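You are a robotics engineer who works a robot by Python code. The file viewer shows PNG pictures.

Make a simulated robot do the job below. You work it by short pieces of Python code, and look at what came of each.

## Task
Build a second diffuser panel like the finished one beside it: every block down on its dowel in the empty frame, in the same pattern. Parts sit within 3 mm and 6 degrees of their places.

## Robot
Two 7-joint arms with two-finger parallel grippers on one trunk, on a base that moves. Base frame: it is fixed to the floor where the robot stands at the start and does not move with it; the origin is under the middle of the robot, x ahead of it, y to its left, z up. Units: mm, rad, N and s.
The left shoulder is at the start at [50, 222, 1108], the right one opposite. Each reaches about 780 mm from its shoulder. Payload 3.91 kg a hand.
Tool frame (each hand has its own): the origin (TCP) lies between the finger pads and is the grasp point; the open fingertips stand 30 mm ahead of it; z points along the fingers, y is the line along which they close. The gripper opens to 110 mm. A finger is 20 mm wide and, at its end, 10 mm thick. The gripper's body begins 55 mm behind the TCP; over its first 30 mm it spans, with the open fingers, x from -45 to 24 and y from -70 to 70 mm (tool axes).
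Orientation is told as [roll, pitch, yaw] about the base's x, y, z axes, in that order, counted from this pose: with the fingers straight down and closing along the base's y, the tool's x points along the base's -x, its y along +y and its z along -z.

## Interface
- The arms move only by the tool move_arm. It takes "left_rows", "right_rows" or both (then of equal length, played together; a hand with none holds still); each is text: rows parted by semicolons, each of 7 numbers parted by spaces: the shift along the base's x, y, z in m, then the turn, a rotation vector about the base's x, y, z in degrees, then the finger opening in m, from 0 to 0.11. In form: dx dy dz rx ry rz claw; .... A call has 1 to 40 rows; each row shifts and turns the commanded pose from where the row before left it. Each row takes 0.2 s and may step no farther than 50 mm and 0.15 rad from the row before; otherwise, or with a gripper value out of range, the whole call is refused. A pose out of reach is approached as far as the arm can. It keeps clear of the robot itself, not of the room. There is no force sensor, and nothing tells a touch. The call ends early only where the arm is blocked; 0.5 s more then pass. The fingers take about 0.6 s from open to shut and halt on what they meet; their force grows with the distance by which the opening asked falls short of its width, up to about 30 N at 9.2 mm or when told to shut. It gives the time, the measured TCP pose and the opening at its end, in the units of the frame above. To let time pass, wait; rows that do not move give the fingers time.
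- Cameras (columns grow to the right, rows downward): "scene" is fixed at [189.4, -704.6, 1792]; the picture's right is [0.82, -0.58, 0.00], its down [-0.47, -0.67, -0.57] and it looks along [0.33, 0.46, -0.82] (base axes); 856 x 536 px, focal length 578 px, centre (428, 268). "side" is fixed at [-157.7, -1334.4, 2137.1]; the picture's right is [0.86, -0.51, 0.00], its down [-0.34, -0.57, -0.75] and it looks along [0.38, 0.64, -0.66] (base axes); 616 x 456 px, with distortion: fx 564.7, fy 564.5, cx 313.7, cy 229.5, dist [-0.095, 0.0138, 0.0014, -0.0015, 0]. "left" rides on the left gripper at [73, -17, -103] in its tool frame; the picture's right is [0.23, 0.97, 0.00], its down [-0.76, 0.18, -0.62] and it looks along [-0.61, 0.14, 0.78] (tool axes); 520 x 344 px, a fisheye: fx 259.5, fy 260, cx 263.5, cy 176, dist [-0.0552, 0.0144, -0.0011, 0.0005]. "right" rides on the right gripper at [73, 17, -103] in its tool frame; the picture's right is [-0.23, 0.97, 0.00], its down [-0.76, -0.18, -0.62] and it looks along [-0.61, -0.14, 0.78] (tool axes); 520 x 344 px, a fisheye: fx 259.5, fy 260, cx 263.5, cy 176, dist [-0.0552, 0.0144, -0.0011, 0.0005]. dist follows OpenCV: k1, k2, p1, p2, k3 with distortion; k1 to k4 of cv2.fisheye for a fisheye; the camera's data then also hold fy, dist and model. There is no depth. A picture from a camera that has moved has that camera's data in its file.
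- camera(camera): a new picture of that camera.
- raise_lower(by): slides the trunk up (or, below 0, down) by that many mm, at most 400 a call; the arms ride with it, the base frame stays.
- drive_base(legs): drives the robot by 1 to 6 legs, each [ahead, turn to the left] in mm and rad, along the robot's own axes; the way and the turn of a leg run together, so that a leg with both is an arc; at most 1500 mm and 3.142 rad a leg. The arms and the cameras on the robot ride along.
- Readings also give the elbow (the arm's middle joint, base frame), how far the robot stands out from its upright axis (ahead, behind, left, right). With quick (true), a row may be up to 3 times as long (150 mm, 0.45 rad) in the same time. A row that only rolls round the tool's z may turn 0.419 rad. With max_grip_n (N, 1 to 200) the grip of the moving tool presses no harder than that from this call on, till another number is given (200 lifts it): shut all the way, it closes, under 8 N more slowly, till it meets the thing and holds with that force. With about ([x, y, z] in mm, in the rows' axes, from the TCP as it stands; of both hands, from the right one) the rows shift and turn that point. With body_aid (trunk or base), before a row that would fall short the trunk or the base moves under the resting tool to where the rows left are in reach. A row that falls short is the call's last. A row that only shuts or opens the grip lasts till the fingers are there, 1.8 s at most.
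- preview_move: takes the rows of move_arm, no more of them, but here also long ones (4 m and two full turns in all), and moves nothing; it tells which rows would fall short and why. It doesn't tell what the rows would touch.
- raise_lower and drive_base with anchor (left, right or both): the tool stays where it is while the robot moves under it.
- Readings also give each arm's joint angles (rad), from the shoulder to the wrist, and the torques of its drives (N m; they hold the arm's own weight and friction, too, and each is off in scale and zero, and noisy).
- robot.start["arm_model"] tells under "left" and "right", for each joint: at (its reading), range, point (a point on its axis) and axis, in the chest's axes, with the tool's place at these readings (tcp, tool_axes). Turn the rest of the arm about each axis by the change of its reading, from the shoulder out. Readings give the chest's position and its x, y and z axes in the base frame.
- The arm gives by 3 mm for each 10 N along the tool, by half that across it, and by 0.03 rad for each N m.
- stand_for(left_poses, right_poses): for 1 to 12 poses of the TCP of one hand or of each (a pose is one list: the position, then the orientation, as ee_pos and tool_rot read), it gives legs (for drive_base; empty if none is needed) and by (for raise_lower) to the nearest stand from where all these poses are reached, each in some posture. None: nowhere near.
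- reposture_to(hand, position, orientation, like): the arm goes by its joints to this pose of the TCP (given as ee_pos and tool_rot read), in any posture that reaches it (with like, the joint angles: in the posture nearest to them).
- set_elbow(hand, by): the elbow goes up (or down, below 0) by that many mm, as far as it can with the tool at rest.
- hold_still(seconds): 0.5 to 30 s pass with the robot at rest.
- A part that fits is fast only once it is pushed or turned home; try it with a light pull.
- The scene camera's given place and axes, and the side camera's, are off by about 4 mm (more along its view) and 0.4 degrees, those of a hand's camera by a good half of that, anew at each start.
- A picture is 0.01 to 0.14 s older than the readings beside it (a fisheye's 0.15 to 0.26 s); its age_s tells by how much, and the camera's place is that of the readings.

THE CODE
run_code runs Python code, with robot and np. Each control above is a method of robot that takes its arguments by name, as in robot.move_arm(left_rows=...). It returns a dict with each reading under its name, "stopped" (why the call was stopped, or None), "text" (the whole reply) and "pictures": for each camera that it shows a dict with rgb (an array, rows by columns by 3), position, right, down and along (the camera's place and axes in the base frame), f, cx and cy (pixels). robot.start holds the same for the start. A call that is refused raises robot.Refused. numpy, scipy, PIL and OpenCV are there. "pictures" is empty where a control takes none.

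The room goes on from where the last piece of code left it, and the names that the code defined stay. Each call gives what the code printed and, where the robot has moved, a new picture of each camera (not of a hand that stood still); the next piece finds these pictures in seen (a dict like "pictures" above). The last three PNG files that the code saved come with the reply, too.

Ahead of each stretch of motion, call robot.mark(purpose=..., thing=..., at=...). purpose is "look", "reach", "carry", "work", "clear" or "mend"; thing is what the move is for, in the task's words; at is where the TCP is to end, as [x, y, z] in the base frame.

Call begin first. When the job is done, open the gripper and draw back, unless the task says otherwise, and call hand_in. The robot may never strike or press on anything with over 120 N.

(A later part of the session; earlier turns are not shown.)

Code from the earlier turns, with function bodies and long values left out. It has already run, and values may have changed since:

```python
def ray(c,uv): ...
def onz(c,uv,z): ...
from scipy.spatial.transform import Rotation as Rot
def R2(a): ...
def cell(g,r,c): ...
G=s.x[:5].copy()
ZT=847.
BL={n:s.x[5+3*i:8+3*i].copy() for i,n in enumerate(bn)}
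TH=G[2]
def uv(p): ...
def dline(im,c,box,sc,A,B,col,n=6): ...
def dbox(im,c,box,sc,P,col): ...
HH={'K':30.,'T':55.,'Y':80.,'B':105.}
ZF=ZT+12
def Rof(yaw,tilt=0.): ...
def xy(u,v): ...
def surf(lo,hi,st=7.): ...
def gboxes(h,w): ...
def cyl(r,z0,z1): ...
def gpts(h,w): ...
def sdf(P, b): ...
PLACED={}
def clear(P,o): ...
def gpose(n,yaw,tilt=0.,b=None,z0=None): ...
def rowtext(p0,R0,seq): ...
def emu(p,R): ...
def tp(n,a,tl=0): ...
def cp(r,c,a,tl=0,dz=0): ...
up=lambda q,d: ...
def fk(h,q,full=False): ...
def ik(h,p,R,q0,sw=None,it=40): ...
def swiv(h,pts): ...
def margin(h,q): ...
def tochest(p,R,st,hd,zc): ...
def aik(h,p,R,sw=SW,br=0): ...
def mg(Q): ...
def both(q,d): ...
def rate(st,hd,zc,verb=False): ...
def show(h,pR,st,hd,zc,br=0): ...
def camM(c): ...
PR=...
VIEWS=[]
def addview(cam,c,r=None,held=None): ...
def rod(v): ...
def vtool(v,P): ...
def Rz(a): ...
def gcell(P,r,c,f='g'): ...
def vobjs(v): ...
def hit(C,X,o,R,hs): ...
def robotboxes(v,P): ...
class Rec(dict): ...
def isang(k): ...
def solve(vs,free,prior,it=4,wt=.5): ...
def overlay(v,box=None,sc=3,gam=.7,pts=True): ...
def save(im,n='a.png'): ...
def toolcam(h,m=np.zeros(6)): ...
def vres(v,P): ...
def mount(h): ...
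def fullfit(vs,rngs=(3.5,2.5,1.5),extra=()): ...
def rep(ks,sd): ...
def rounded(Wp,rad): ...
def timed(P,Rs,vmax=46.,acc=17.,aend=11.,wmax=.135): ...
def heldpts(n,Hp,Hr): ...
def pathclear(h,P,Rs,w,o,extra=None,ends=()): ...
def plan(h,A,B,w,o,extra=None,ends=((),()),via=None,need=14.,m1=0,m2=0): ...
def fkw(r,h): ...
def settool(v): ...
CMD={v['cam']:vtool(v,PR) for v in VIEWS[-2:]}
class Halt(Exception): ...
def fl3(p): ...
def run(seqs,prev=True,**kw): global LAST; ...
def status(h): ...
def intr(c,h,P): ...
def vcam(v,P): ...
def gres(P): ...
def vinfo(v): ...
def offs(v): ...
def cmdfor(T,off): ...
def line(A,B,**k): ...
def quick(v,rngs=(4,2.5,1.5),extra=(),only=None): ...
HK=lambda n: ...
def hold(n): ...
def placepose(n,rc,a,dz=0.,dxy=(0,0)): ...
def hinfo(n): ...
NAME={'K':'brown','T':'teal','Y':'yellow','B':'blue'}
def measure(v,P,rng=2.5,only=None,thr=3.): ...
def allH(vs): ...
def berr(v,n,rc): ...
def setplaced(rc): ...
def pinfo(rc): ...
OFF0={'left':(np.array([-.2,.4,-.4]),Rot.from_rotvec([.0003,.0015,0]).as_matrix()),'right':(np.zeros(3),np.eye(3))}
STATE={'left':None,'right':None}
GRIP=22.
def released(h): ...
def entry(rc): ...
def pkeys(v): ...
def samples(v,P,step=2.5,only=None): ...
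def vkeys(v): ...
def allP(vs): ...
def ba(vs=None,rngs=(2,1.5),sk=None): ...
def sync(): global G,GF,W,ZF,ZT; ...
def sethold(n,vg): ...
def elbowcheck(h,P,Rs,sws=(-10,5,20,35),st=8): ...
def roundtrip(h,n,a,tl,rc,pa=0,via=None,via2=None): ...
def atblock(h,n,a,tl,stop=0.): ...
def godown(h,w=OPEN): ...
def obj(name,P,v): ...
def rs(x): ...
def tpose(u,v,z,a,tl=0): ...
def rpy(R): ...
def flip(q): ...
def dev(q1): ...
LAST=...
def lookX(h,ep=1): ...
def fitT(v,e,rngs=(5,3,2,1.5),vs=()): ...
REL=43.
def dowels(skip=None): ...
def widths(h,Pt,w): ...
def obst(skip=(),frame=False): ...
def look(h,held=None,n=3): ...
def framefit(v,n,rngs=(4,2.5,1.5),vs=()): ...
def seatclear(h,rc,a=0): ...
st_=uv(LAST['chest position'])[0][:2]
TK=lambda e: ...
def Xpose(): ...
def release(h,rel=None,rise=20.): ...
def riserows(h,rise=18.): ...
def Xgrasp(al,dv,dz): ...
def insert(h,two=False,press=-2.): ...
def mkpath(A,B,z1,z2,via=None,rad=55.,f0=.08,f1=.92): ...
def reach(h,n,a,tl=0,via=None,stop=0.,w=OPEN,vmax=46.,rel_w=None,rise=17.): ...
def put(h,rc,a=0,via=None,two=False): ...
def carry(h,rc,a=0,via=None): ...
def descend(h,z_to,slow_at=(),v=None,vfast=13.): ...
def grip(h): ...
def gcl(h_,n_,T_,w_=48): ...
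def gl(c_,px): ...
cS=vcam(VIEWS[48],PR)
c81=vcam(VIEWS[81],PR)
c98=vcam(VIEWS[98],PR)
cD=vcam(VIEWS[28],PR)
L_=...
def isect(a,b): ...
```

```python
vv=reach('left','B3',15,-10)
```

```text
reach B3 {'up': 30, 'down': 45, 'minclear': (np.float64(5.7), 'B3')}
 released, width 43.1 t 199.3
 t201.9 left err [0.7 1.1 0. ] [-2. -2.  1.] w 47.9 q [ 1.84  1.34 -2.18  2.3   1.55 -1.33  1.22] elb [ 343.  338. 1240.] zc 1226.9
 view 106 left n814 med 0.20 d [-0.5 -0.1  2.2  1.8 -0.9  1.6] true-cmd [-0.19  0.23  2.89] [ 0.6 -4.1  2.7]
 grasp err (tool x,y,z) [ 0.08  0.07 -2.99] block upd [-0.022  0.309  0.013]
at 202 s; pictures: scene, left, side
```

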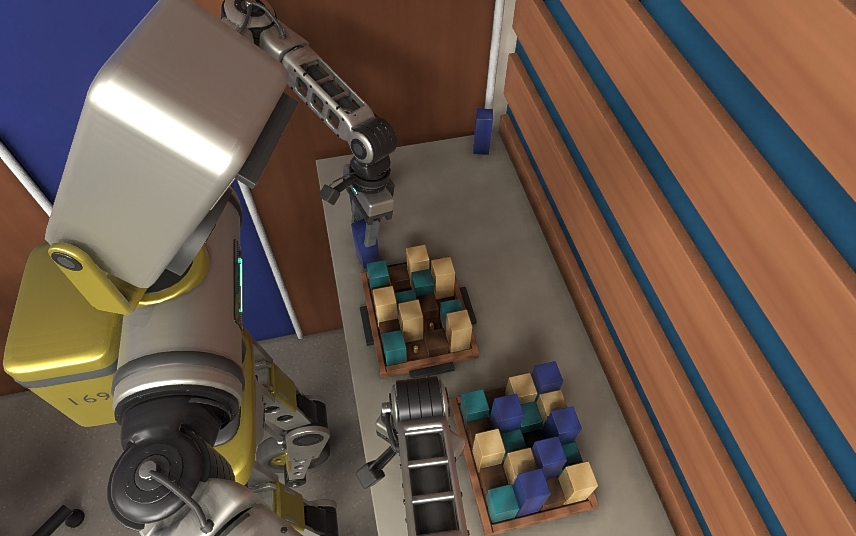

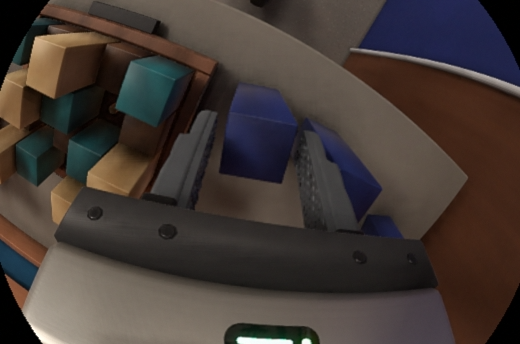

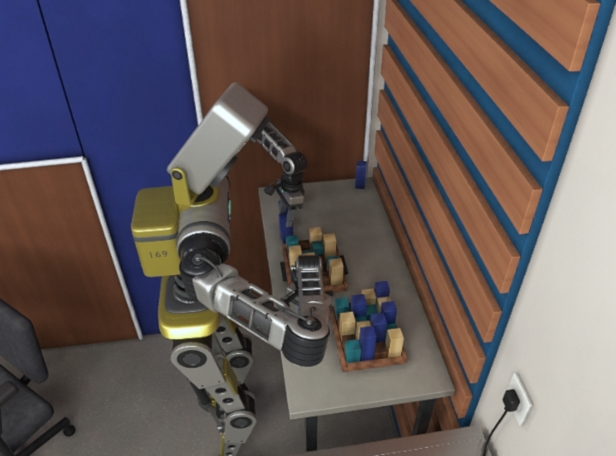

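```python
grip('left');seatclear('left',(3,2),0);vv=carry('left',(3,2),0)
save(overlay(vv,(100,0,440,220),3),'a.png')
```

```text
width 35.2
 view 107 left n780 med 0.22 d [-0.4  0.  -1.1 -0.1 -0.8 -0.2] true-cmd [-0.2   0.47 -0.38] [-0.3 -3.9  0.9]
 hold before closing [ 1.4  -0.1  11.95] [   3.4 -173.    -5.8]
 held [ 1.56 -0.07 11.65] [   4.7 -171.8   -0.5]
 clearance at seat (np.float64(10.7), 'P31')
 carry {'up': 90, 'down': 25, 'minclear': (np.float64(15.8), 'P02')}
 t205.6 left err [ 0.2  0.4 -1. ] [-5. -2.  0.] w 35.2 q [ 1.88  0.56 -1.84  1.9   1.95 -1.44  1.3 ] elb [ 507.  185. 1300.] zc 1227.1
 frame [538.81 -46.4 ] -1.2
 view 108 left n1389 med 0.19 d [ 0.6  0.1  1.3 -0.  -0.3 -0.7] true-cmd [1.02 0.   1.  ] [-3.4 -2.3 -1.9]
 held [ 1.47 -0.02 11.77] [   5.9 -171.4   -1.5]
 block bottom vs seat (u,v,z) [ 1.17  0.72 89.06] yaw,pitch,roll mrad [-1.5  0.1 -1.3]
  nbrs ['K(2, 2) u0.08 v-0.26 z0.09 a-0.2deg', 'K(4, 2) u0.07 v0.74 z0.00 a0.1deg', 'T(3, 3) u-0.48 v0.44 z0.00 a-0.1deg', 'Y(3, 1) u0.44 v0.17 z0.00 a0.4deg']
at 206 s; pictures: scene, left, side, a.png
```

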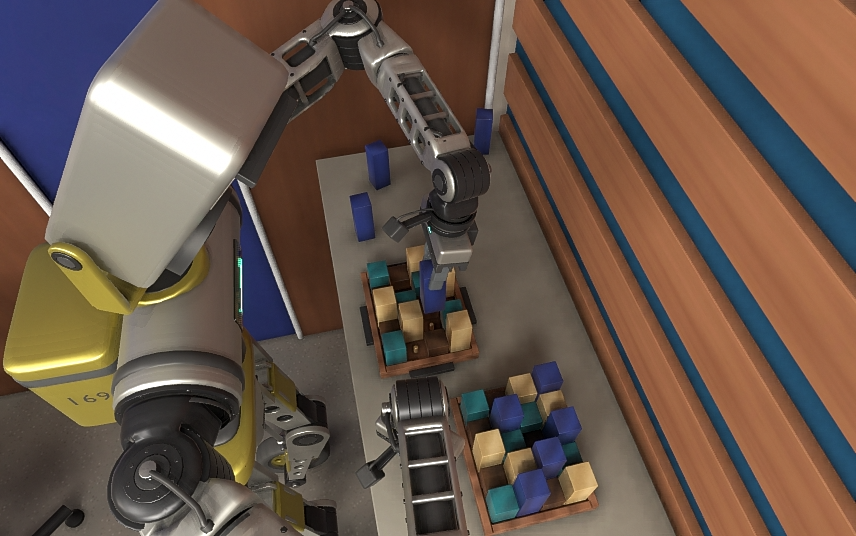

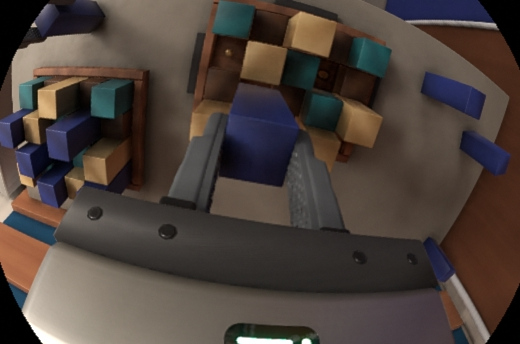

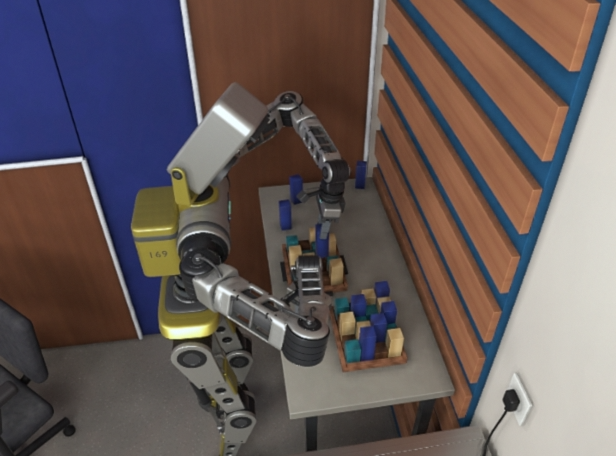

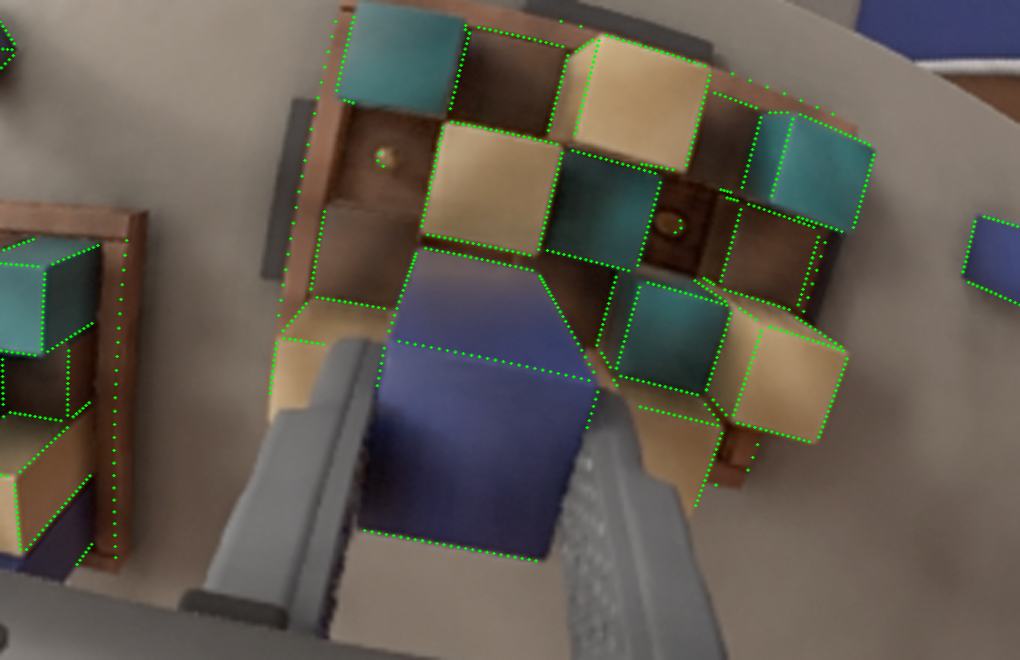

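```python
def down2(h,z_to,marks,bias,v=None,vfast=13.):
    s=STATE[h];n,rc,a=s['n'],s['rc'],s['pa'];oh,oR=offs(s['vh'])
    if v is None: op=.55*oh+.45*OFF0[h][0]
    else: om,oR=offs(v);op=.6*om+.2*oh+.2*OFF0[h][0]
    op=np.r_[op[:2],OFF0[h][0][2]];rv=Rot.from_matrix(oR).as_rotvec();rv[2]*=.3;off=(op,rod(rv));zs=[]
    z=CMD[h][0][2]+op[2]-placepose(n,rc,a,0)[0][2]
    for m in sorted([m for m in marks if z_to<m<z+1],reverse=True):
        top=m+2.5
        if z-top>1.5:
            k=int(np.ceil((z-top)/((vfast if z-top>22 else 10.5) if zs else 8.5)));zs+=list(np.linspace(z,top,k+1)[1:]);z=top
        z=max(z-6,z_to);zs.append(z)
    if z>z_to:
        last=min(4,z-z_to)
        if z-z_to-last>1:
            k=int(np.ceil((z-z_to-last)/(vfast if z-z_to>25 else 9)));zs+=list(np.linspace(z,z_to+last,k+1)[1:])
        zs.append(z_to)
    B_=np.array(sorted(bias),float);print('  zs',np.round(zs))
    return [cmdfor(placepose(n,rc,a,zz,R2(G[2])@np.array([np.interp(zz,B_[:,0],B_[:,k]) for k in (1,2)])),off)+(GRIP,) for zz in zs]
def stage(h,z_to,marks,bias,first=False):
    s=STATE[h];n,rc=s['n'],s['rc'];seq=down2(h,z_to,marks,bias,None if first else s['vm']);run({h:seq+[seq[-1]]},prev=False);status(h)
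    v=look(h,n)
    if z_to>0:
        framefit(v,n,(3,2,1.5),vs=[s['vh']]);vinfo(v);s['err']=berr(v,n,rc);s['vm']=v
        if abs(s['err'][0][2]-z_to)>3.5: raise Halt('blocked on the way down')
    else:
        framefit(v,n,(4,2,1.5));vinfo(v);hinfo(n);s['fin']=berr(v,n,rc);s['vf']=v
        if abs(s['fin'][0][2])>1.3: raise Halt('not seated')
    print('  nbrs',[pinfo(k) for k in PLACED if abs(k[0]-rc[0])+abs(k[1]-rc[1])==1]);return v
vv=stage('left',34,[80,55],[(76,1.1,.25),(60,-.7,.25),(51,-.7,.25),(38,0,.25)],True)
```

```text
zs [82. 76. 67. 58. 52. 45. 38. 34.]
 t207.6 left err [ 1.  -0.8 -2.3] [-6. -2.  0.] w 35.2 q [ 1.78  0.53 -1.92  1.9   1.84 -1.33  1.31] elb [ 513.  180. 1280.] zc 1228.1
 frame [538.89 -46.7 ] -2.0
 view 109 left n1339 med 0.18 d [-0.6  0.1  0.2 -0.5  0.3 -0.4] true-cmd [ 0.69 -0.73 -1.5 ] [-5.6 -1.5 -1.1]
 block bottom vs seat (u,v,z) [ 0.41 -0.2  32.48] yaw,pitch,roll mrad [ 1.1  0.1 -2.7]
  nbrs ['K(2, 2) u-0.00 v-0.25 z0.09 a-0.2deg', 'K(4, 2) u0.14 v1.04 z0.00 a-0.2deg', 'T(3, 3) u-0.48 v0.44 z0.00 a-0.1deg', 'Y(3, 1) u0.37 v0.19 z0.00 a0.5deg']
at 208 s; pictures: scene, left, side
```

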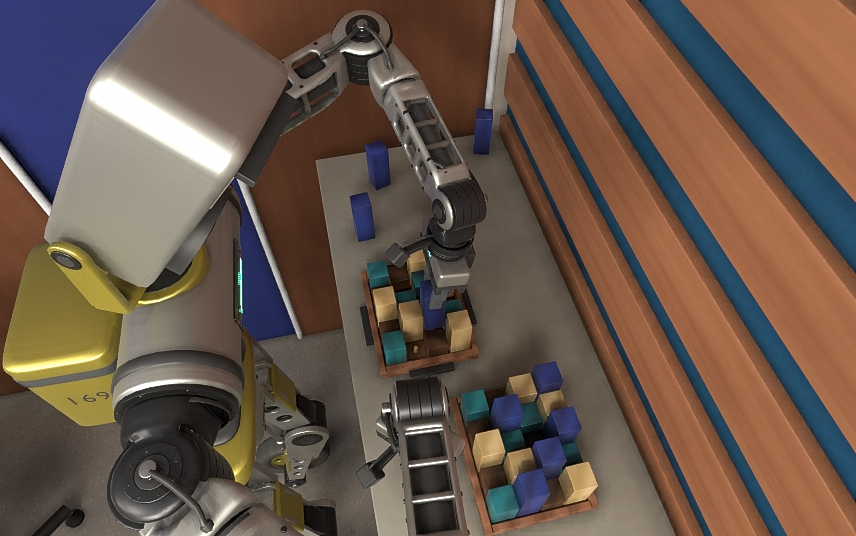

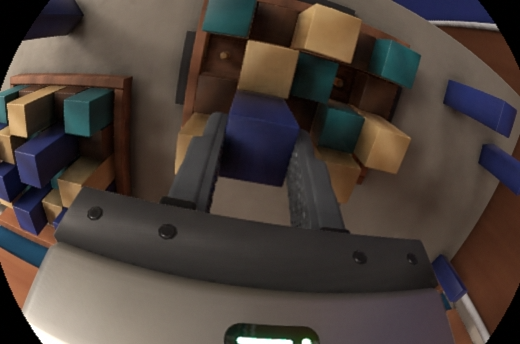

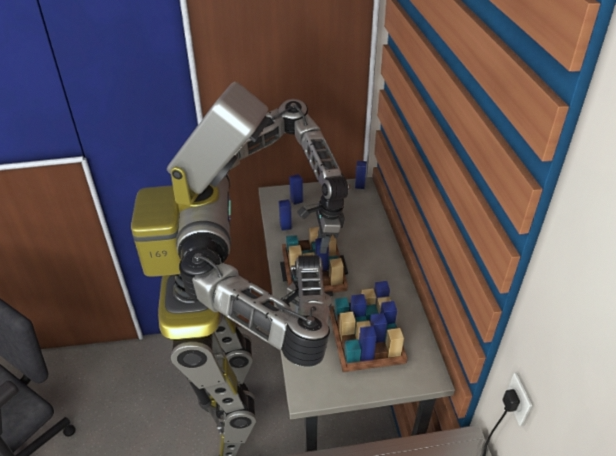

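```python
vv=stage('left',-2,[30,16.5],[(26,0,.55),(18,0,.3),(0,0,.1)])
```

```text
zs [28. 19. 13.  8.  2. -2.]
 t209.1 left err [0.2 0.5 3.2] [-7. -1.  2.] w 35.2 q [ 1.71  0.52 -1.95  1.88  1.77 -1.29  1.31] elb [ 517.  175. 1258.] zc 1228.4
 frame [538.93 -46.73] -1.9
 view 110 left n1268 med 0.19 d [ 0.1 -0.5 -1.  -1.3 -0.  -1.2] true-cmd [0.85 0.07 1.87] [-6.7 -0.7 -0.1]
 held [ 1.42  0.07 12.04] [   0.8 -172.8   -1. ]
 block bottom vs seat (u,v,z) [ 0.05  1.19 -0.19] yaw,pitch,roll mrad [-1.6 -1.4  4. ]
  nbrs ['K(2, 2) u-0.00 v-0.09 z0.09 a-0.1deg', 'K(4, 2) u0.12 v0.52 z0.00 a-0.3deg', 'T(3, 3) u-0.16 v0.56 z0.00 a-0.1deg', 'Y(3, 1) u0.35 v0.22 z0.00 a0.4deg']
at 209 s; pictures: scene, left, side
```

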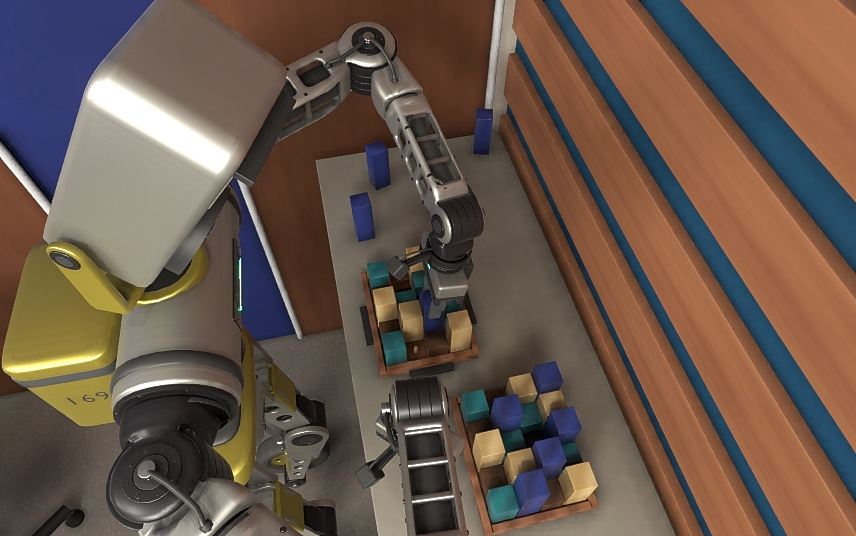

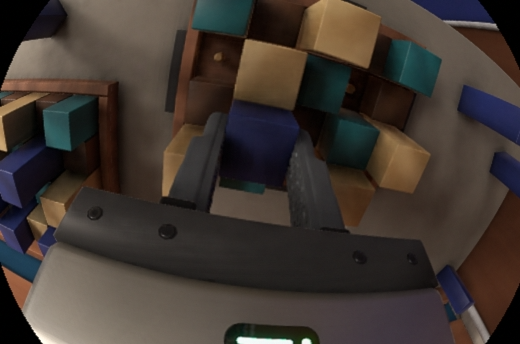

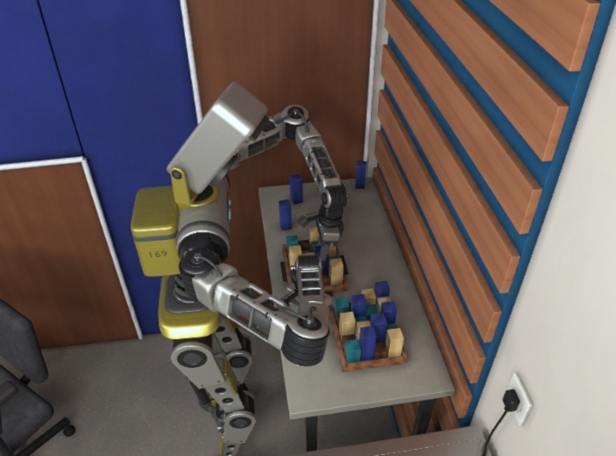

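```python
def release(h,rel=None,rise=20.):
    rel=rel or REL;s=STATE[h];e,rv=s['fin'];p,R=CMD[h];seq=[];rc=s['rc']
    robot.mark(purpose='clear',thing='placed '+NAME[s['n'][0]]+' block',at=fl3(p+[0,0,rise]))
    if np.linalg.norm(e[:2])>1.7:
        p=p+np.r_[-R2(G[2])@e[:2],2.];seq=[(p,R,GRIP),(p,R,GRIP)];s['fin']=(e*.2,rv);print(' nudged')
    run({h:seq+[(p,R,rel)]},prev=False);w=LAST[h+'_gripper_width'];print(' released, width',w,'t',LAST['clock'])
    if w<rel-2.5: raise Halt('not open')
    released(h);return rc
print(roundtrip('left','B2',4,-10,(1,1)))
```

```text
24
every row is in reach
at 209 s; pictures: scene, side
```

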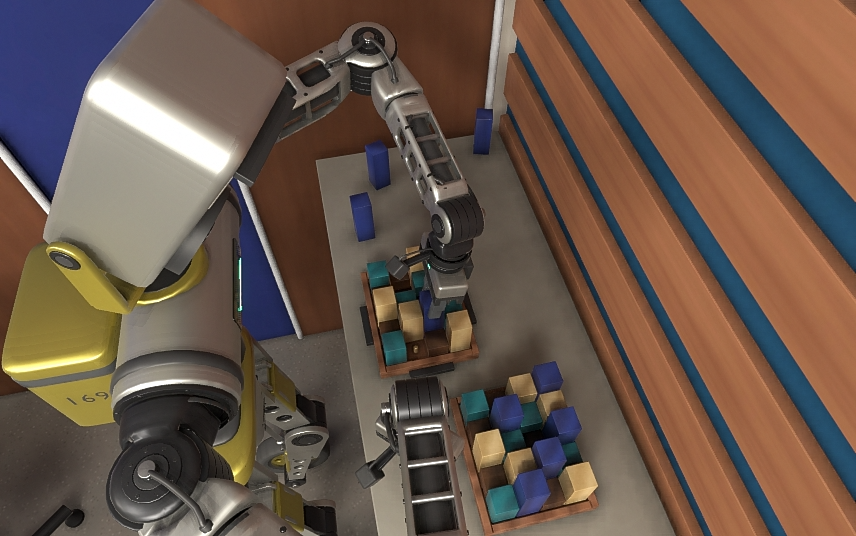

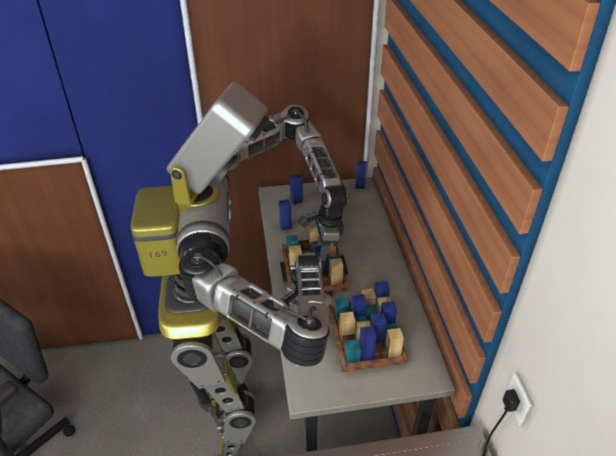

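```python
vv=reach('left','B2',4,-10)
```

```text
reach B2 {'up': 30, 'down': 45, 'minclear': (np.float64(5.7), 'B2')}
 released, width 43.0 t 209.9
 t213.3 left err [ 0.5 -0.2  0.4] [-7. -0.  2.] w 48.3 q [ 1.78  1.51 -2.09  2.2   1.52 -1.43  0.78] elb [ 295.  348. 1228.] zc 1229.2
 view 111 left n570 med 0.18 d [-0.1  0.2  0.5  2.   0.2  1.2] true-cmd [ 0.18 -0.15  0.1 ] [-3.6  0.4  3.9]
 grasp err (tool x,y,z) [-0.32  0.55 -0.2 ] block upd [-0.195 -0.392  0.003]
at 213 s; pictures: scene, left, side
```

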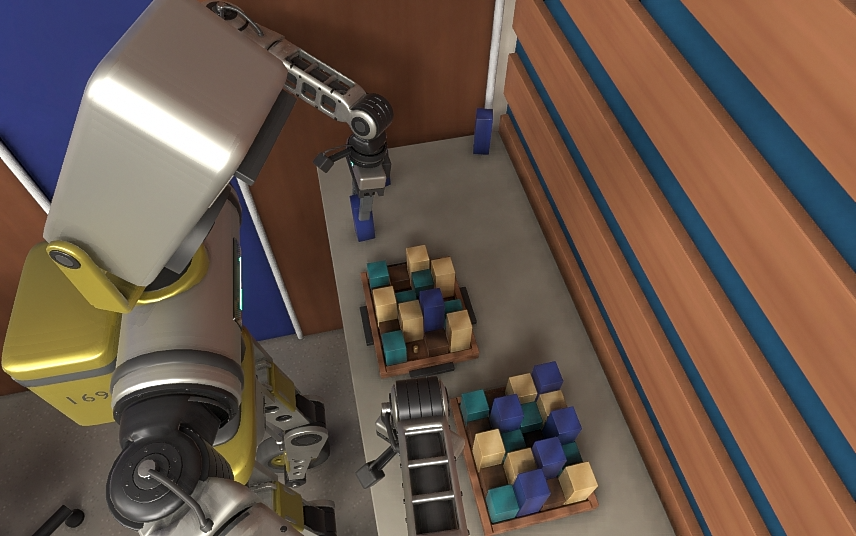

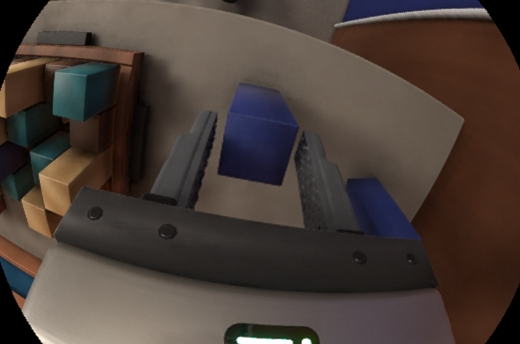

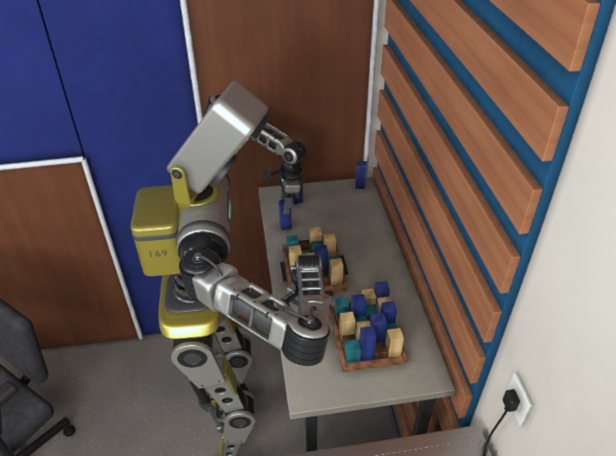

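```python
grip('left');seatclear('left',(1,1),0);vv=carry('left',(1,1),0)
print([pinfo(k) for k in [(0,0),(0,2),(2,0),(2,2)]])
```

```text
width 35.1
 view 112 left n549 med 0.19 d [-0.6 -0.2 -0.6  2.  -0.6  1. ] true-cmd [-0.11 -0.81 -0.96] [-4.2 -0.7  3.8]
 hold before closing [ 1.79 -0.01 11.43] [  -2.1 -175.4    7.1]
 held [ 1.75  0.12 11.49] [   1.3 -174.1    2.1]
 clearance at seat (np.float64(10.3), 'P20')
 carry {'up': 30, 'down': 25, 'minclear': (np.float64(15.4), 'P02')}
 t216.6 left err [ 0.2  0.3 -3.9] [-2. -3.  5.] w 35.1 q [ 1.96  0.84 -1.93  2.14  1.92 -1.44  1.25] elb [ 455.  256. 1301.] zc 1226.8
 frame [538.97 -46.64] -1.4
 view 113 left n1104 med 0.15 d [ 0.6  0.4  0.9  0.5  0.3 -0.2] true-cmd [ 0.62 -0.52 -2.67] [-0.7 -1.7  4.6]
 held [ 1.96  0.13 11.21] [   1.1 -174.1    1.1]
 block bottom vs seat (u,v,z) [ 0.49  0.13 85.84] yaw,pitch,roll mrad [5.1 1.1 2.3]
  nbrs ['K(0, 1) u0.04 v-0.18 z0.00 a0.3deg', 'K(1, 0) u-0.00 v-0.09 z0.00 a-0.1deg', 'T(1, 2) u0.56 v0.39 z0.00 a-0.3deg', 'T(2, 1) u0.59 v0.08 z0.00 a0.1deg']
['T(0, 0) u-0.15 v-0.28 z0.00 a0.2deg', 'Y(0, 2) u-0.27 v-0.35 z0.00 a-0.2deg', 'Y(2, 0) u0.04 v0.04 z0.00 a-0.2deg', 'K(2, 2) u-0.10 v0.29 z0.09 a0.1deg']
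at 217 s; pictures: scene, left, side
```

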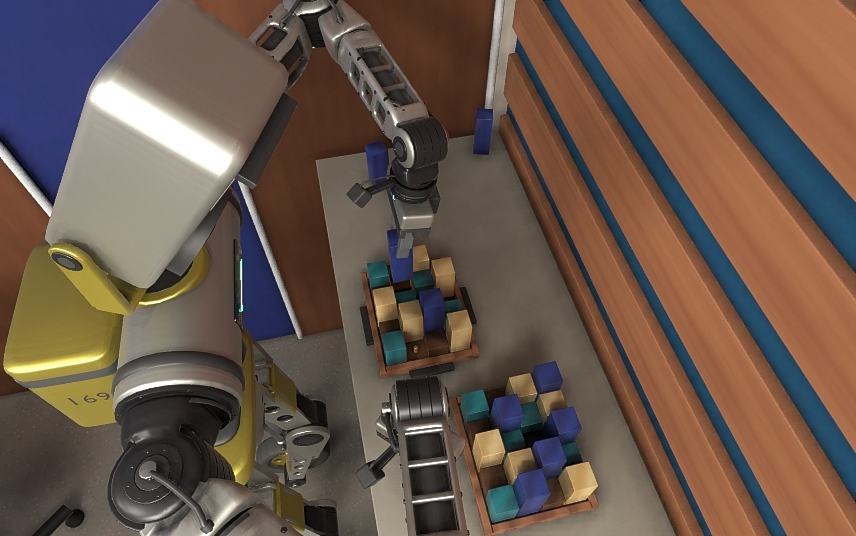

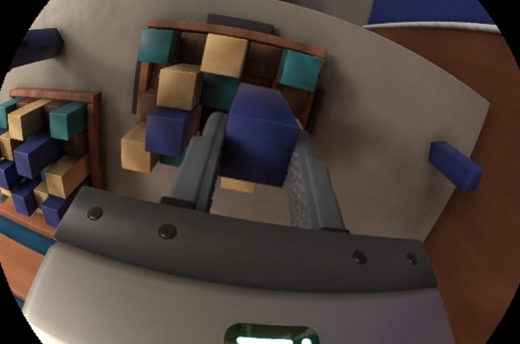

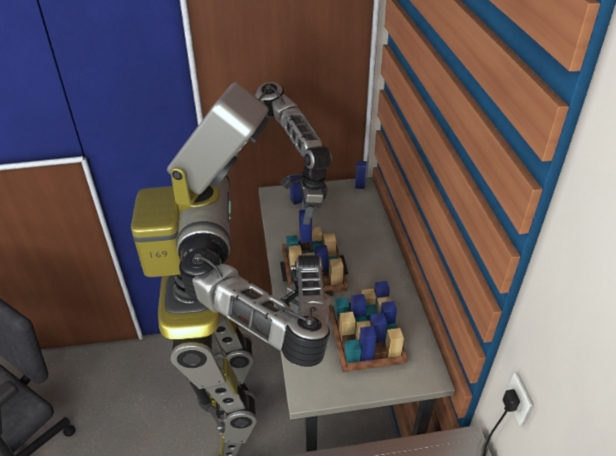

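```python
vv=stage('left',19.5,[55,30],[(80,0,0),(60,-.3,.7),(51,-.3,.7),(35,.45,-.45),(26,.45,-.45),(20,0,0)],True)
e_=STATE['left']['err'][0]
if np.abs(e_[:2]).max()<2.3: vv=stage('left',-2,[16.5],[(26,0,0),(0,0,0)])
```

```text
zs [81. 73. 65. 58. 52. 42. 32. 26. 24. 20.]
 t218.9 left err [ 1.1 -0.4 -0.2] [-6. -5. -1.] w 35.1 q [ 1.82  0.82 -2.02  2.14  1.74 -1.3   1.27] elb [ 469.  253. 1274.] zc 1228.9
 frame [539.01 -46.66] -0.8
 view 114 left n1035 med 0.15 d [ 0.2 -0.   1.4  0.1 -0.2 -0.8] true-cmd [ 1.07 -1.01  1.52] [-3.9 -5.7 -2.2]
 block bottom vs seat (u,v,z) [ 1.38 -0.38 21.41] yaw,pitch,roll mrad [-2.4 -5.3 -0.5]
  nbrs ['K(0, 1) u0.02 v-0.12 z0.00 a-0.1deg', 'K(1, 0) u0.00 v-0.09 z0.00 a-0.4deg', 'T(1, 2) u0.56 v0.39 z0.00 a-0.3deg', 'T(2, 1) u0.55 v0.36 z0.00 a-0.2deg']
  zs [14.  8.  2. -2.]
 t220.1 left err [ 0.3 -0.4  2.8] [ 2. -3. -4.] w 35.1 q [ 1.77  0.8  -2.04  2.12  1.7  -1.28  1.27] elb [ 475.  244. 1261.] zc 1228.3
 frame [539.   -46.51] -0.4
 view 115 left n967 med 0.13 d [-0.  -0.7 -0.6  0.1  0.2 -0.4] true-cmd [ 0.94 -1.34  2.42] [ 2.6 -3.8 -3.6]
 held [ 1.95  0.17 11.37] [  -1.3 -174.9    0.2]
 block bottom vs seat (u,v,z) [0.12 0.26 0.08] yaw,pitch,roll mrad [-4.4  3.8  6.9]
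  nbrs ['K(0, 1) u0.02 v0.01 z0.00 a-0.2deg', 'K(1, 0) u-0.12 v0.09 z0.00 a-0.2deg', 'T(1, 2) u0.63 v0.53 z0.00 a0.1deg', 'T(2, 1) u0.32 v0.37 z0.00 a0.1deg']
at 220 s; pictures: scene, left, side
```

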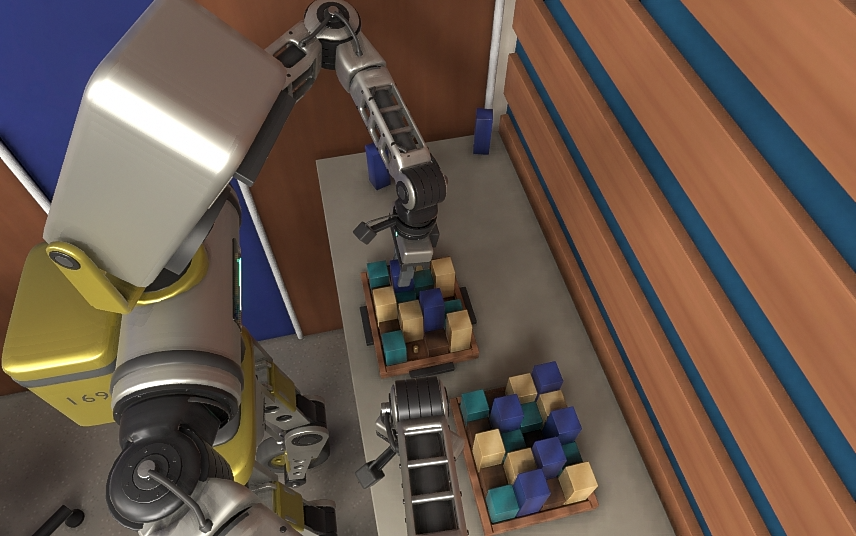

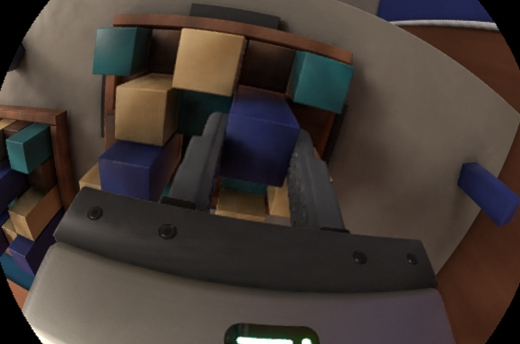

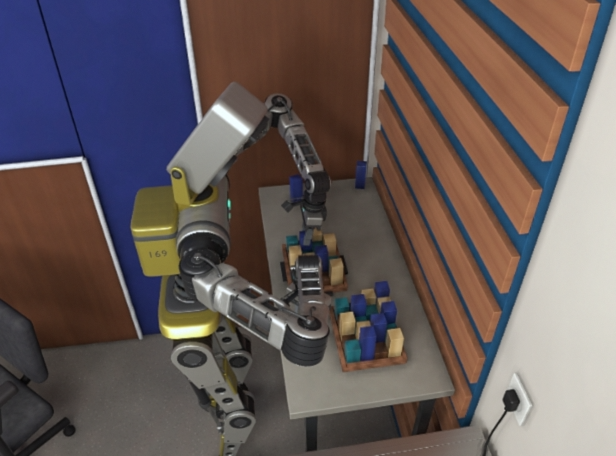

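```python
_obst4=obst
def obst(skip=(),frame=False):
    o=_obst4(skip,frame);o['back']=np.r_[xy(1045,0),TH,200,2000,0,3000];o['side']=np.r_[xy(0,647),TH,2000,200,0,3000];o['trim']=np.r_[xy(908,535),TH,100,100,0,3000];return o
def parts(h_,w_,T_,o_):
    out=[]
    for nm,pp in [('box%d'%i,surf(np.array(a,float),np.array(b,float))) for i,(a,b) in enumerate(gboxes(h_,w_))]+[('wr1',cyl(42,-150,-112)),('wr2',cyl(60,-230,-150)),('spec',surf(np.array([-45,-70,-85.]),np.array([24,70,-55.])))]:
        c_=clear(pp@T_[1].T+T_[0],o_)
        if c_[0]<25: out.append('%s %.0f %s'%(nm,*c_))
    return out
o_={k:b for k,b in obst(['B4']).items()}
for aa,tl_ in [(73,18),(73,22),(73,26),(73,30),(-17,15),(-17,18)]:
    T_=tp('B4',aa,tl_);print(aa,tl_,show('left',T_,st_,-2,1228),parts('left',48,T_,o_))
for rc_ in [(2,3),(0,3)]:
  for tl_ in (18,22,26,30):
    T_=cp(*rc_,0,tl_,-2.5);print(rc_,tl_,show('left',T_,st_,-2,1228),'|',show('left',up(T_,125),st_,-2,1228),parts('left',43,T_,obst())[:7])
```

```text
73 18 m0.51 j4 sw-55 [-70.  50.] q4 0.55 ev 301 ['box4 9 back', 'wr2 19 back', 'spec -9 back']
73 22 m0.64 j4 sw-10 [-70.  45.] q4 0.67 ev 309 ['box4 11 back', 'wr2 22 back', 'spec -7 back']
73 26 m0.73 j4 sw  5 [-70.  45.] q4 0.77 ev 315 ['box4 12 back', 'spec -5 back']
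73 30 m0.76 j6 sw 10 [-70.  45.] q4 0.84 ev 318 ['box4 14 back', 'spec -4 back']
-17 15 m0.32 j4 sw-70 [-70.  50.] q4 0.35 ev 316 ['box4 14 side', 'wr2 6 side', 'spec 3 side']
-17 18 m0.47 j4 sw-70 [-70.  50.] q4 0.50 ev 333 ['box4 12 side', 'wr2 3 side', 'spec 2 side']
(2, 3) 18 m0.33 j4 sw-15 [-40.  45.] q4 2.18 ev 299 | m0.33 j4 sw  0 [-20.  55.] q4 2.19 ev 299 ['box0 7 P32', 'box1 7 P32', 'box2 6 P13']
(2, 3) 22 m0.29 j4 sw-20 [-45.  45.] q4 2.23 ev 302 | m0.27 j4 sw -5 [-20.  55.] q4 2.24 ev 301 ['box0 6 P32', 'box1 6 P32', 'box2 6 P13']
(2, 3) 26 m0.25 j4 sw-25 [-45.  45.] q4 2.27 ev 304 | m0.22 j4 sw-10 [-20.  55.] q4 2.29 ev 303 ['box0 5 P32', 'box1 5 P32', 'box2 6 P13']
(2, 3) 30 m0.21 j4 sw-30 [-60.  45.] q4 2.31 ev 305 | m0.17 j4 sw-10 [-20.  55.] q4 2.34 ev 303 ['box0 4 P32', 'box1 4 P32', 'box2 6 P13']
(0, 3) 18 m0.27 j4 sw-25 [-45.  35.] q4 2.24 ev 355 | m0.26 j4 sw-10 [-25.  35.] q4 2.25 ev 356 ['box0 6 P13', 'box2 14 P02']
(0, 3) 22 m0.22 j4 sw-30 [-50.  30.] q4 2.29 ev 359 | m0.21 j4 sw-15 [-25.  35.] q4 2.31 ev 359 ['box0 6 P13', 'box2 15 P02']
(0, 3) 26 m0.18 j4 sw-40 [-60.  30.] q4 2.34 ev 362 | m0.15 j4 sw-20 [-25.  30.] q4 2.36 ev 363 ['box0 6 P13', 'box2 16 P02']
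(0, 3) 30 m0.14 j4 sw-55 [-70.  30.] q4 2.38 ev 364 | m0.10 j4 sw-25 [-25.  30.] q4 2.42 ev 366 ['box0 6 P13', 'box2 16 P02']
at 220 s; pictures: none, as the robot has not moved
```

```python
def trip(h,n,a,tl,rc,pa=0,via=None,via2=None):
    o=obst(frame=True);o.pop('table');Tg=tp(n,a,tl);s=STATE[h]
    if s and 'rc' in s: o['P%d%d'%s['rc']]=np.r_[cell(G,*s['rc']),G[2],18,18,ZT,ZF+HH[s['n'][0]]]
    P,Rs,info=plan(h,up(CMD[h],17),Tg,48,o,None,(['frame'],[]),via,m1=30,m2=45);a1=timed(P,Rs);print(info)
    o=obst([n],frame=True)
    if s and 'rc' in s: o['P%d%d'%s['rc']]=np.r_[cell(G,*s['rc']),G[2],18,18,ZT,ZF+HH[s['n'][0]]]
    B=cp(*rc,pa,tl,entry(rc)+8);Hr=Tg[1].T@Rz(np.arctan2(Tg[1][1,1],Tg[1][0,1])-np.pi/2);Hp=Tg[1].T@(np.r_[BL[n][:2],ZT+HH[n[0]]]-Tg[0])
    ends=(['table'],['frame']+['P%d%d'%k for k in PLACED if abs(k[0]-rc[0])<=1 and abs(k[1]-rc[1])<=1])
    P,Rs,info=plan(h,Tg,B,36,o,heldpts(n,Hp,Hr),ends,via2,m1=15,m2=25);a2=timed(P,Rs);print(info)
    seq=[(p,R,48) for p,R in list(zip(*a1))+list(zip(*a2))]+[cp(*rc,pa,tl,0)+(48,)];print(len(seq))
    if len(seq)>40: seq=seq[:len(seq)-2*(len(seq)-40)]+seq[len(seq)-2*(len(seq)-40):][1::2]
    return robot.preview_move(**{h+'_rows':rowtext(*CMD[h],seq)})['text']
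print(trip('left','B1',17,0,(2,3)))
```

```text
{'up': 30, 'down': 45, 'minclear': (np.float64(6.0), 'B1')}
{'up': 30, 'down': 25, 'minclear': (np.float64(17.7), 'P02')}
26
every row is in reach
at 220 s; pictures: scene, side
```

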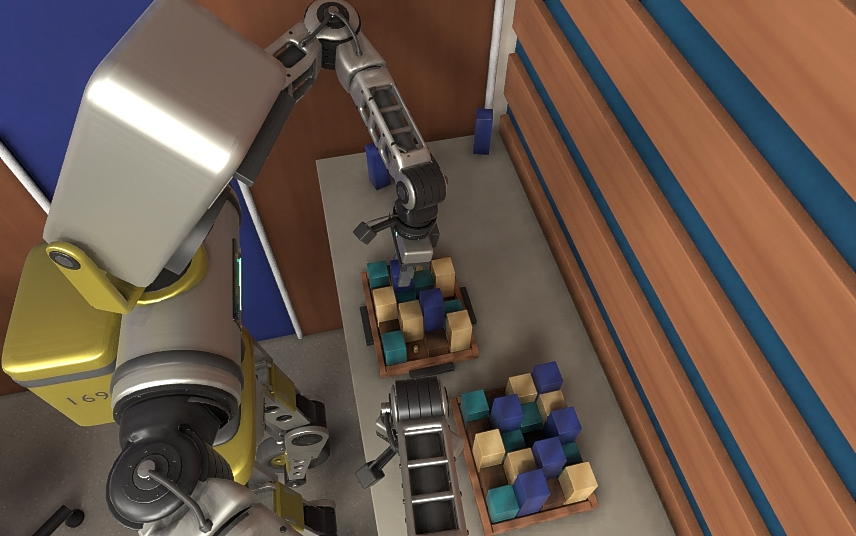

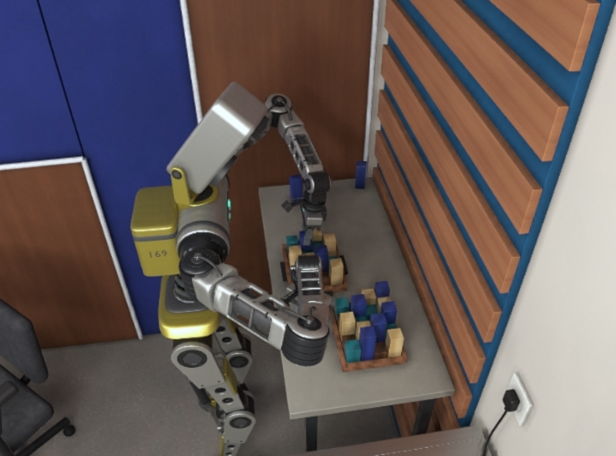

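```python
vv=reach('left','B1',17,0,vmax=43)
```

```text
reach B1 {'up': 30, 'down': 45, 'minclear': (np.float64(6.2), 'P11')}
 released, width 43.2 t 220.8
 t224.5 left err [ 0.3 -1.8 -1.1] [-2. -0.  0.] w 48.1 q [ 1.83  1.66 -2.05  1.83  1.49 -1.37  0.53] elb [ 258.  353. 1217.] zc 1224.1
 view 116 left n156 med 0.19 d [-1.   0.   0.2  0.7 -0.6 -0. ] true-cmd [-0.72 -1.65 -1.31] [0.3 0.5 1.2]
 grasp err (tool x,y,z) [ 1.11 -1.5   1.21] block upd [ 0.584 -0.024  0.005]
at 224 s; pictures: scene, left, side
```

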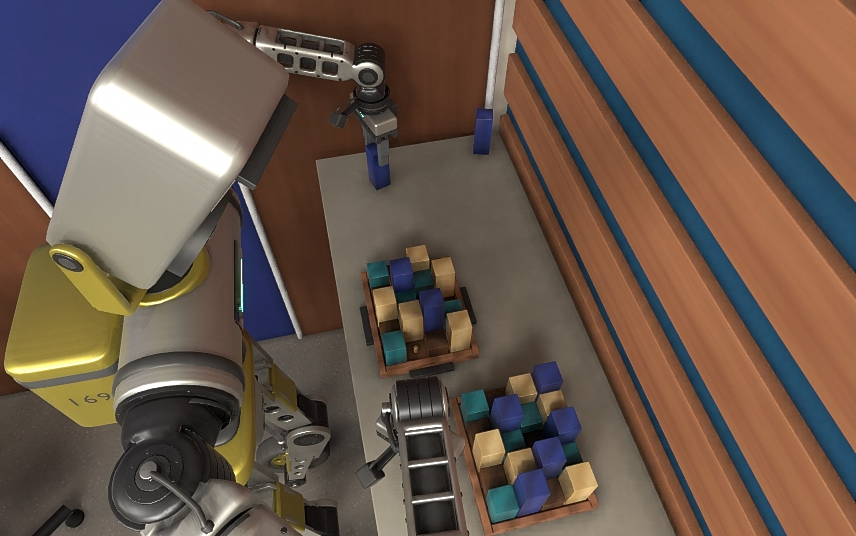

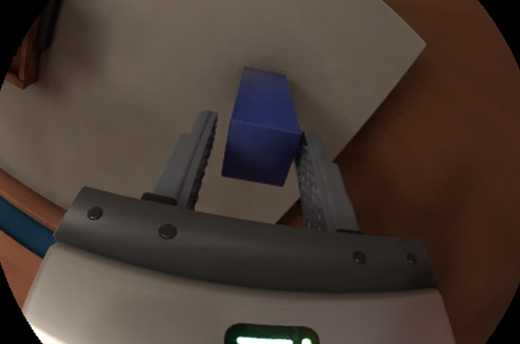

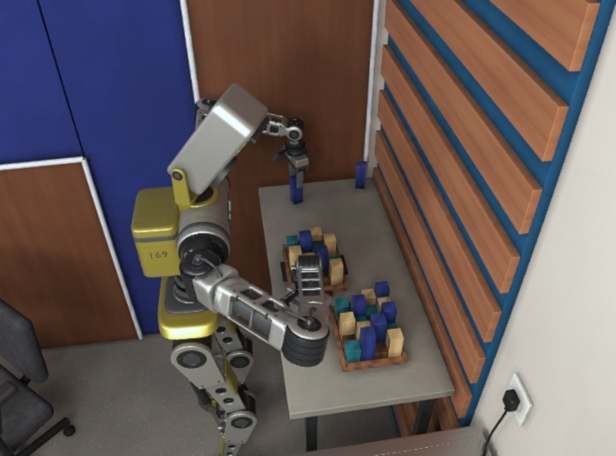

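```python
vv=atblock('right','B5',44,0)
grip('right');seatclear('right',(4,1),0);vv=carry('right',(4,1),0)
print([pinfo(k) for k in [(3,0),(3,2)]])
```

```text
view 117 right n367 med 0.28 d [-1.3 -0.9  0.2  0.6  0.5 -0.3] true-cmd [-0.74  0.44 -0.42] [0.7 5.1 0.3]
 grasp err (tool x,y,z) [-0.5   1.3   0.62] block upd [-0.078 -0.043  0.003]
 width 35.3
 view 118 right n316 med 0.33 d [-1.  -1.1 -0.1 -0.   0.6 -0.3] true-cmd [-0.5   0.23 -0.69] [0.2 5.2 0.5]
 hold before closing [ 0.54 -0.72 13.11] [ 2.2 -4.7 -5. ]
 held [ 0.75 -0.26 12.79] [10.2 -6.2 -1.3]
 clearance at seat (np.float64(5.3), 'P31')
 carry {'up': 15, 'down': 25, 'minclear': (np.float64(15.1), 'table')}
 t227.9 right err [ 0.5  1.3 -0.9] [-2. -2.  4.] w 35.3 q [ 1.83  0.1  -1.63  1.79 -1.32  1.47 -1.51] elb [ 520. -410. 1305.] zc 1227.7
 frame [539.  -46.7] -1.0
 view 119 right n1127 med 0.19 d [-0.8 -0.3  3.   0.1  0.2 -1.2] true-cmd [-0.32  1.06  3.32] [ 0.3 -0.7  2.6]
 held [ 0.66 -0.27 12.9 ] [12.8 -5.6 -2.3]
 block bottom vs seat (u,v,z) [ -0.46   1.93 116.  ] yaw,pitch,roll mrad [ 4.1 -0.  -2. ]
  nbrs ['K(4, 2) u0.05 v0.36 z0.00 a0.2deg', 'T(4, 0) u0.11 v0.22 z0.00 a0.0deg', 'Y(3, 1) u0.20 v0.01 z0.00 a-0.1deg']
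['K(3, 0) u0.44 v0.11 z0.00 a0.2deg', 'B(3, 2) u-0.04 v0.82 z0.00 a-0.4deg']
at 228 s; pictures: scene, right, side
```

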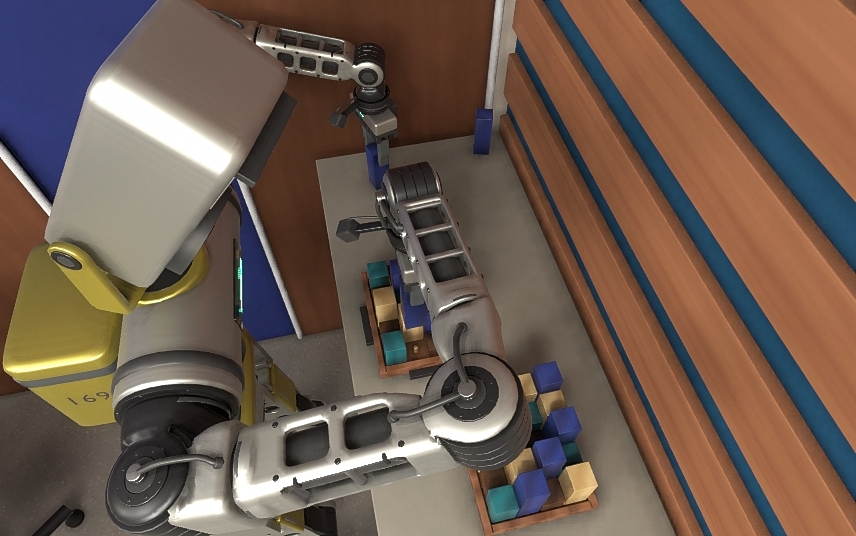

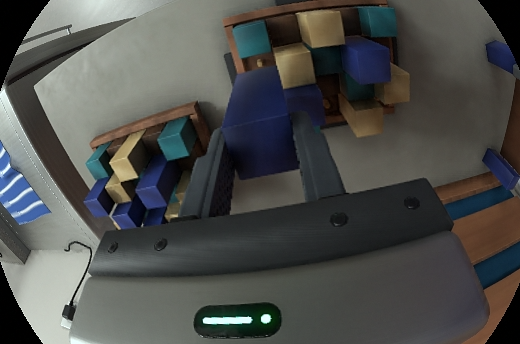

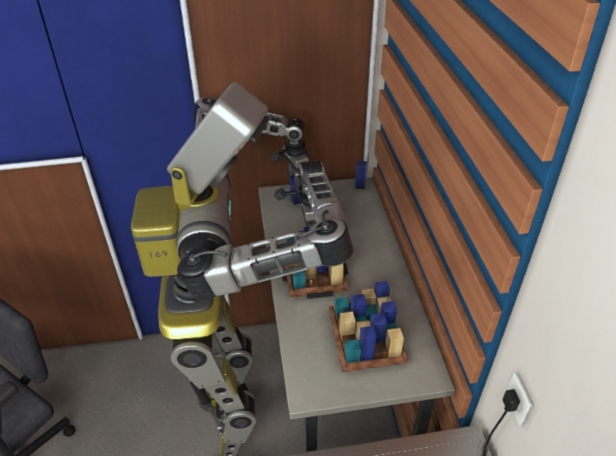

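```python
print(G[4]-ZF,G)
vv=stage('right',19.5,[80,55,30],[(105,0,-1.2),(77,.3,-1.7),(60,.9,-.8),(51,.9,-.8),(35,-.5,-.2),(26,-.5,-.2),(20,0,0)],True)
e_=STATE['right']['err'][0]
if np.abs(e_[:2]).max()<2.3: vv=stage('right',-2,[16.5],[(26,0,0),(0,0,0)])
```

```text
15.673558858567958 [ 483.967 -241.83    -0.378   37.982  878.321]
  zs [105.  98.  90.  82.  76.  67.  58.  52.  42.  32.  26.  24.  20.]
 t230.8 right err [-1.6 -0.1  0.3] [-2. -0. -1.] w 35.3 q [ 1.67  0.09 -1.79  1.81 -1.52  1.33 -1.46] elb [ 531. -408. 1253.] zc 1227.7
 frame [538.96 -46.84] -1.7
 view 120 right n1140 med 0.19 d [ 0.3  0.5  2.6  0.3 -0.6 -0.3] true-cmd [-0.35  0.42  2.53] [-0.9 -0.1 -2.4]
 block bottom vs seat (u,v,z) [ 0.06  0.31 21.64] yaw,pitch,roll mrad [-1.5  1.6  2.1]
  nbrs ['K(4, 2) u0.05 v0.36 z0.00 a0.2deg', 'T(4, 0) u0.14 v0.15 z0.00 a0.2deg', 'Y(3, 1) u0.43 v0.06 z0.00 a0.4deg']
  zs [13.  8.  2. -2.]
 t231.9 right err [ 0.6 -1.1  2.2] [-1. -2. -2.] w 35.3 q [ 1.64  0.08 -1.82  1.8  -1.56  1.3  -1.46] elb [ 531. -405. 1243.] zc 1227.8
 frame [538.94 -46.66] -1.2
 view 121 right n1108 med 0.22 d [-0.6  0.2  0.5  1.4 -0.3 -0.5] true-cmd [-0.42  0.17  2.63] [ 0.6 -0.6 -2.3]
 held [ 0.46 -0.66 13.06] [ 2.9 -4.6 -2.3]
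 block bottom vs seat (u,v,z) [0.03 0.55 0.46] yaw,pitch,roll mrad [-3.  -0.4  8.1]
  nbrs ['K(4, 2) u0.05 v0.36 z0.00 a0.2deg', 'T(4, 0) u0.22 v0.06 z0.00 a0.6deg', 'Y(3, 1) u0.60 v0.18 z0.00 a0.4deg']
at 232 s; pictures: scene, right, side
```

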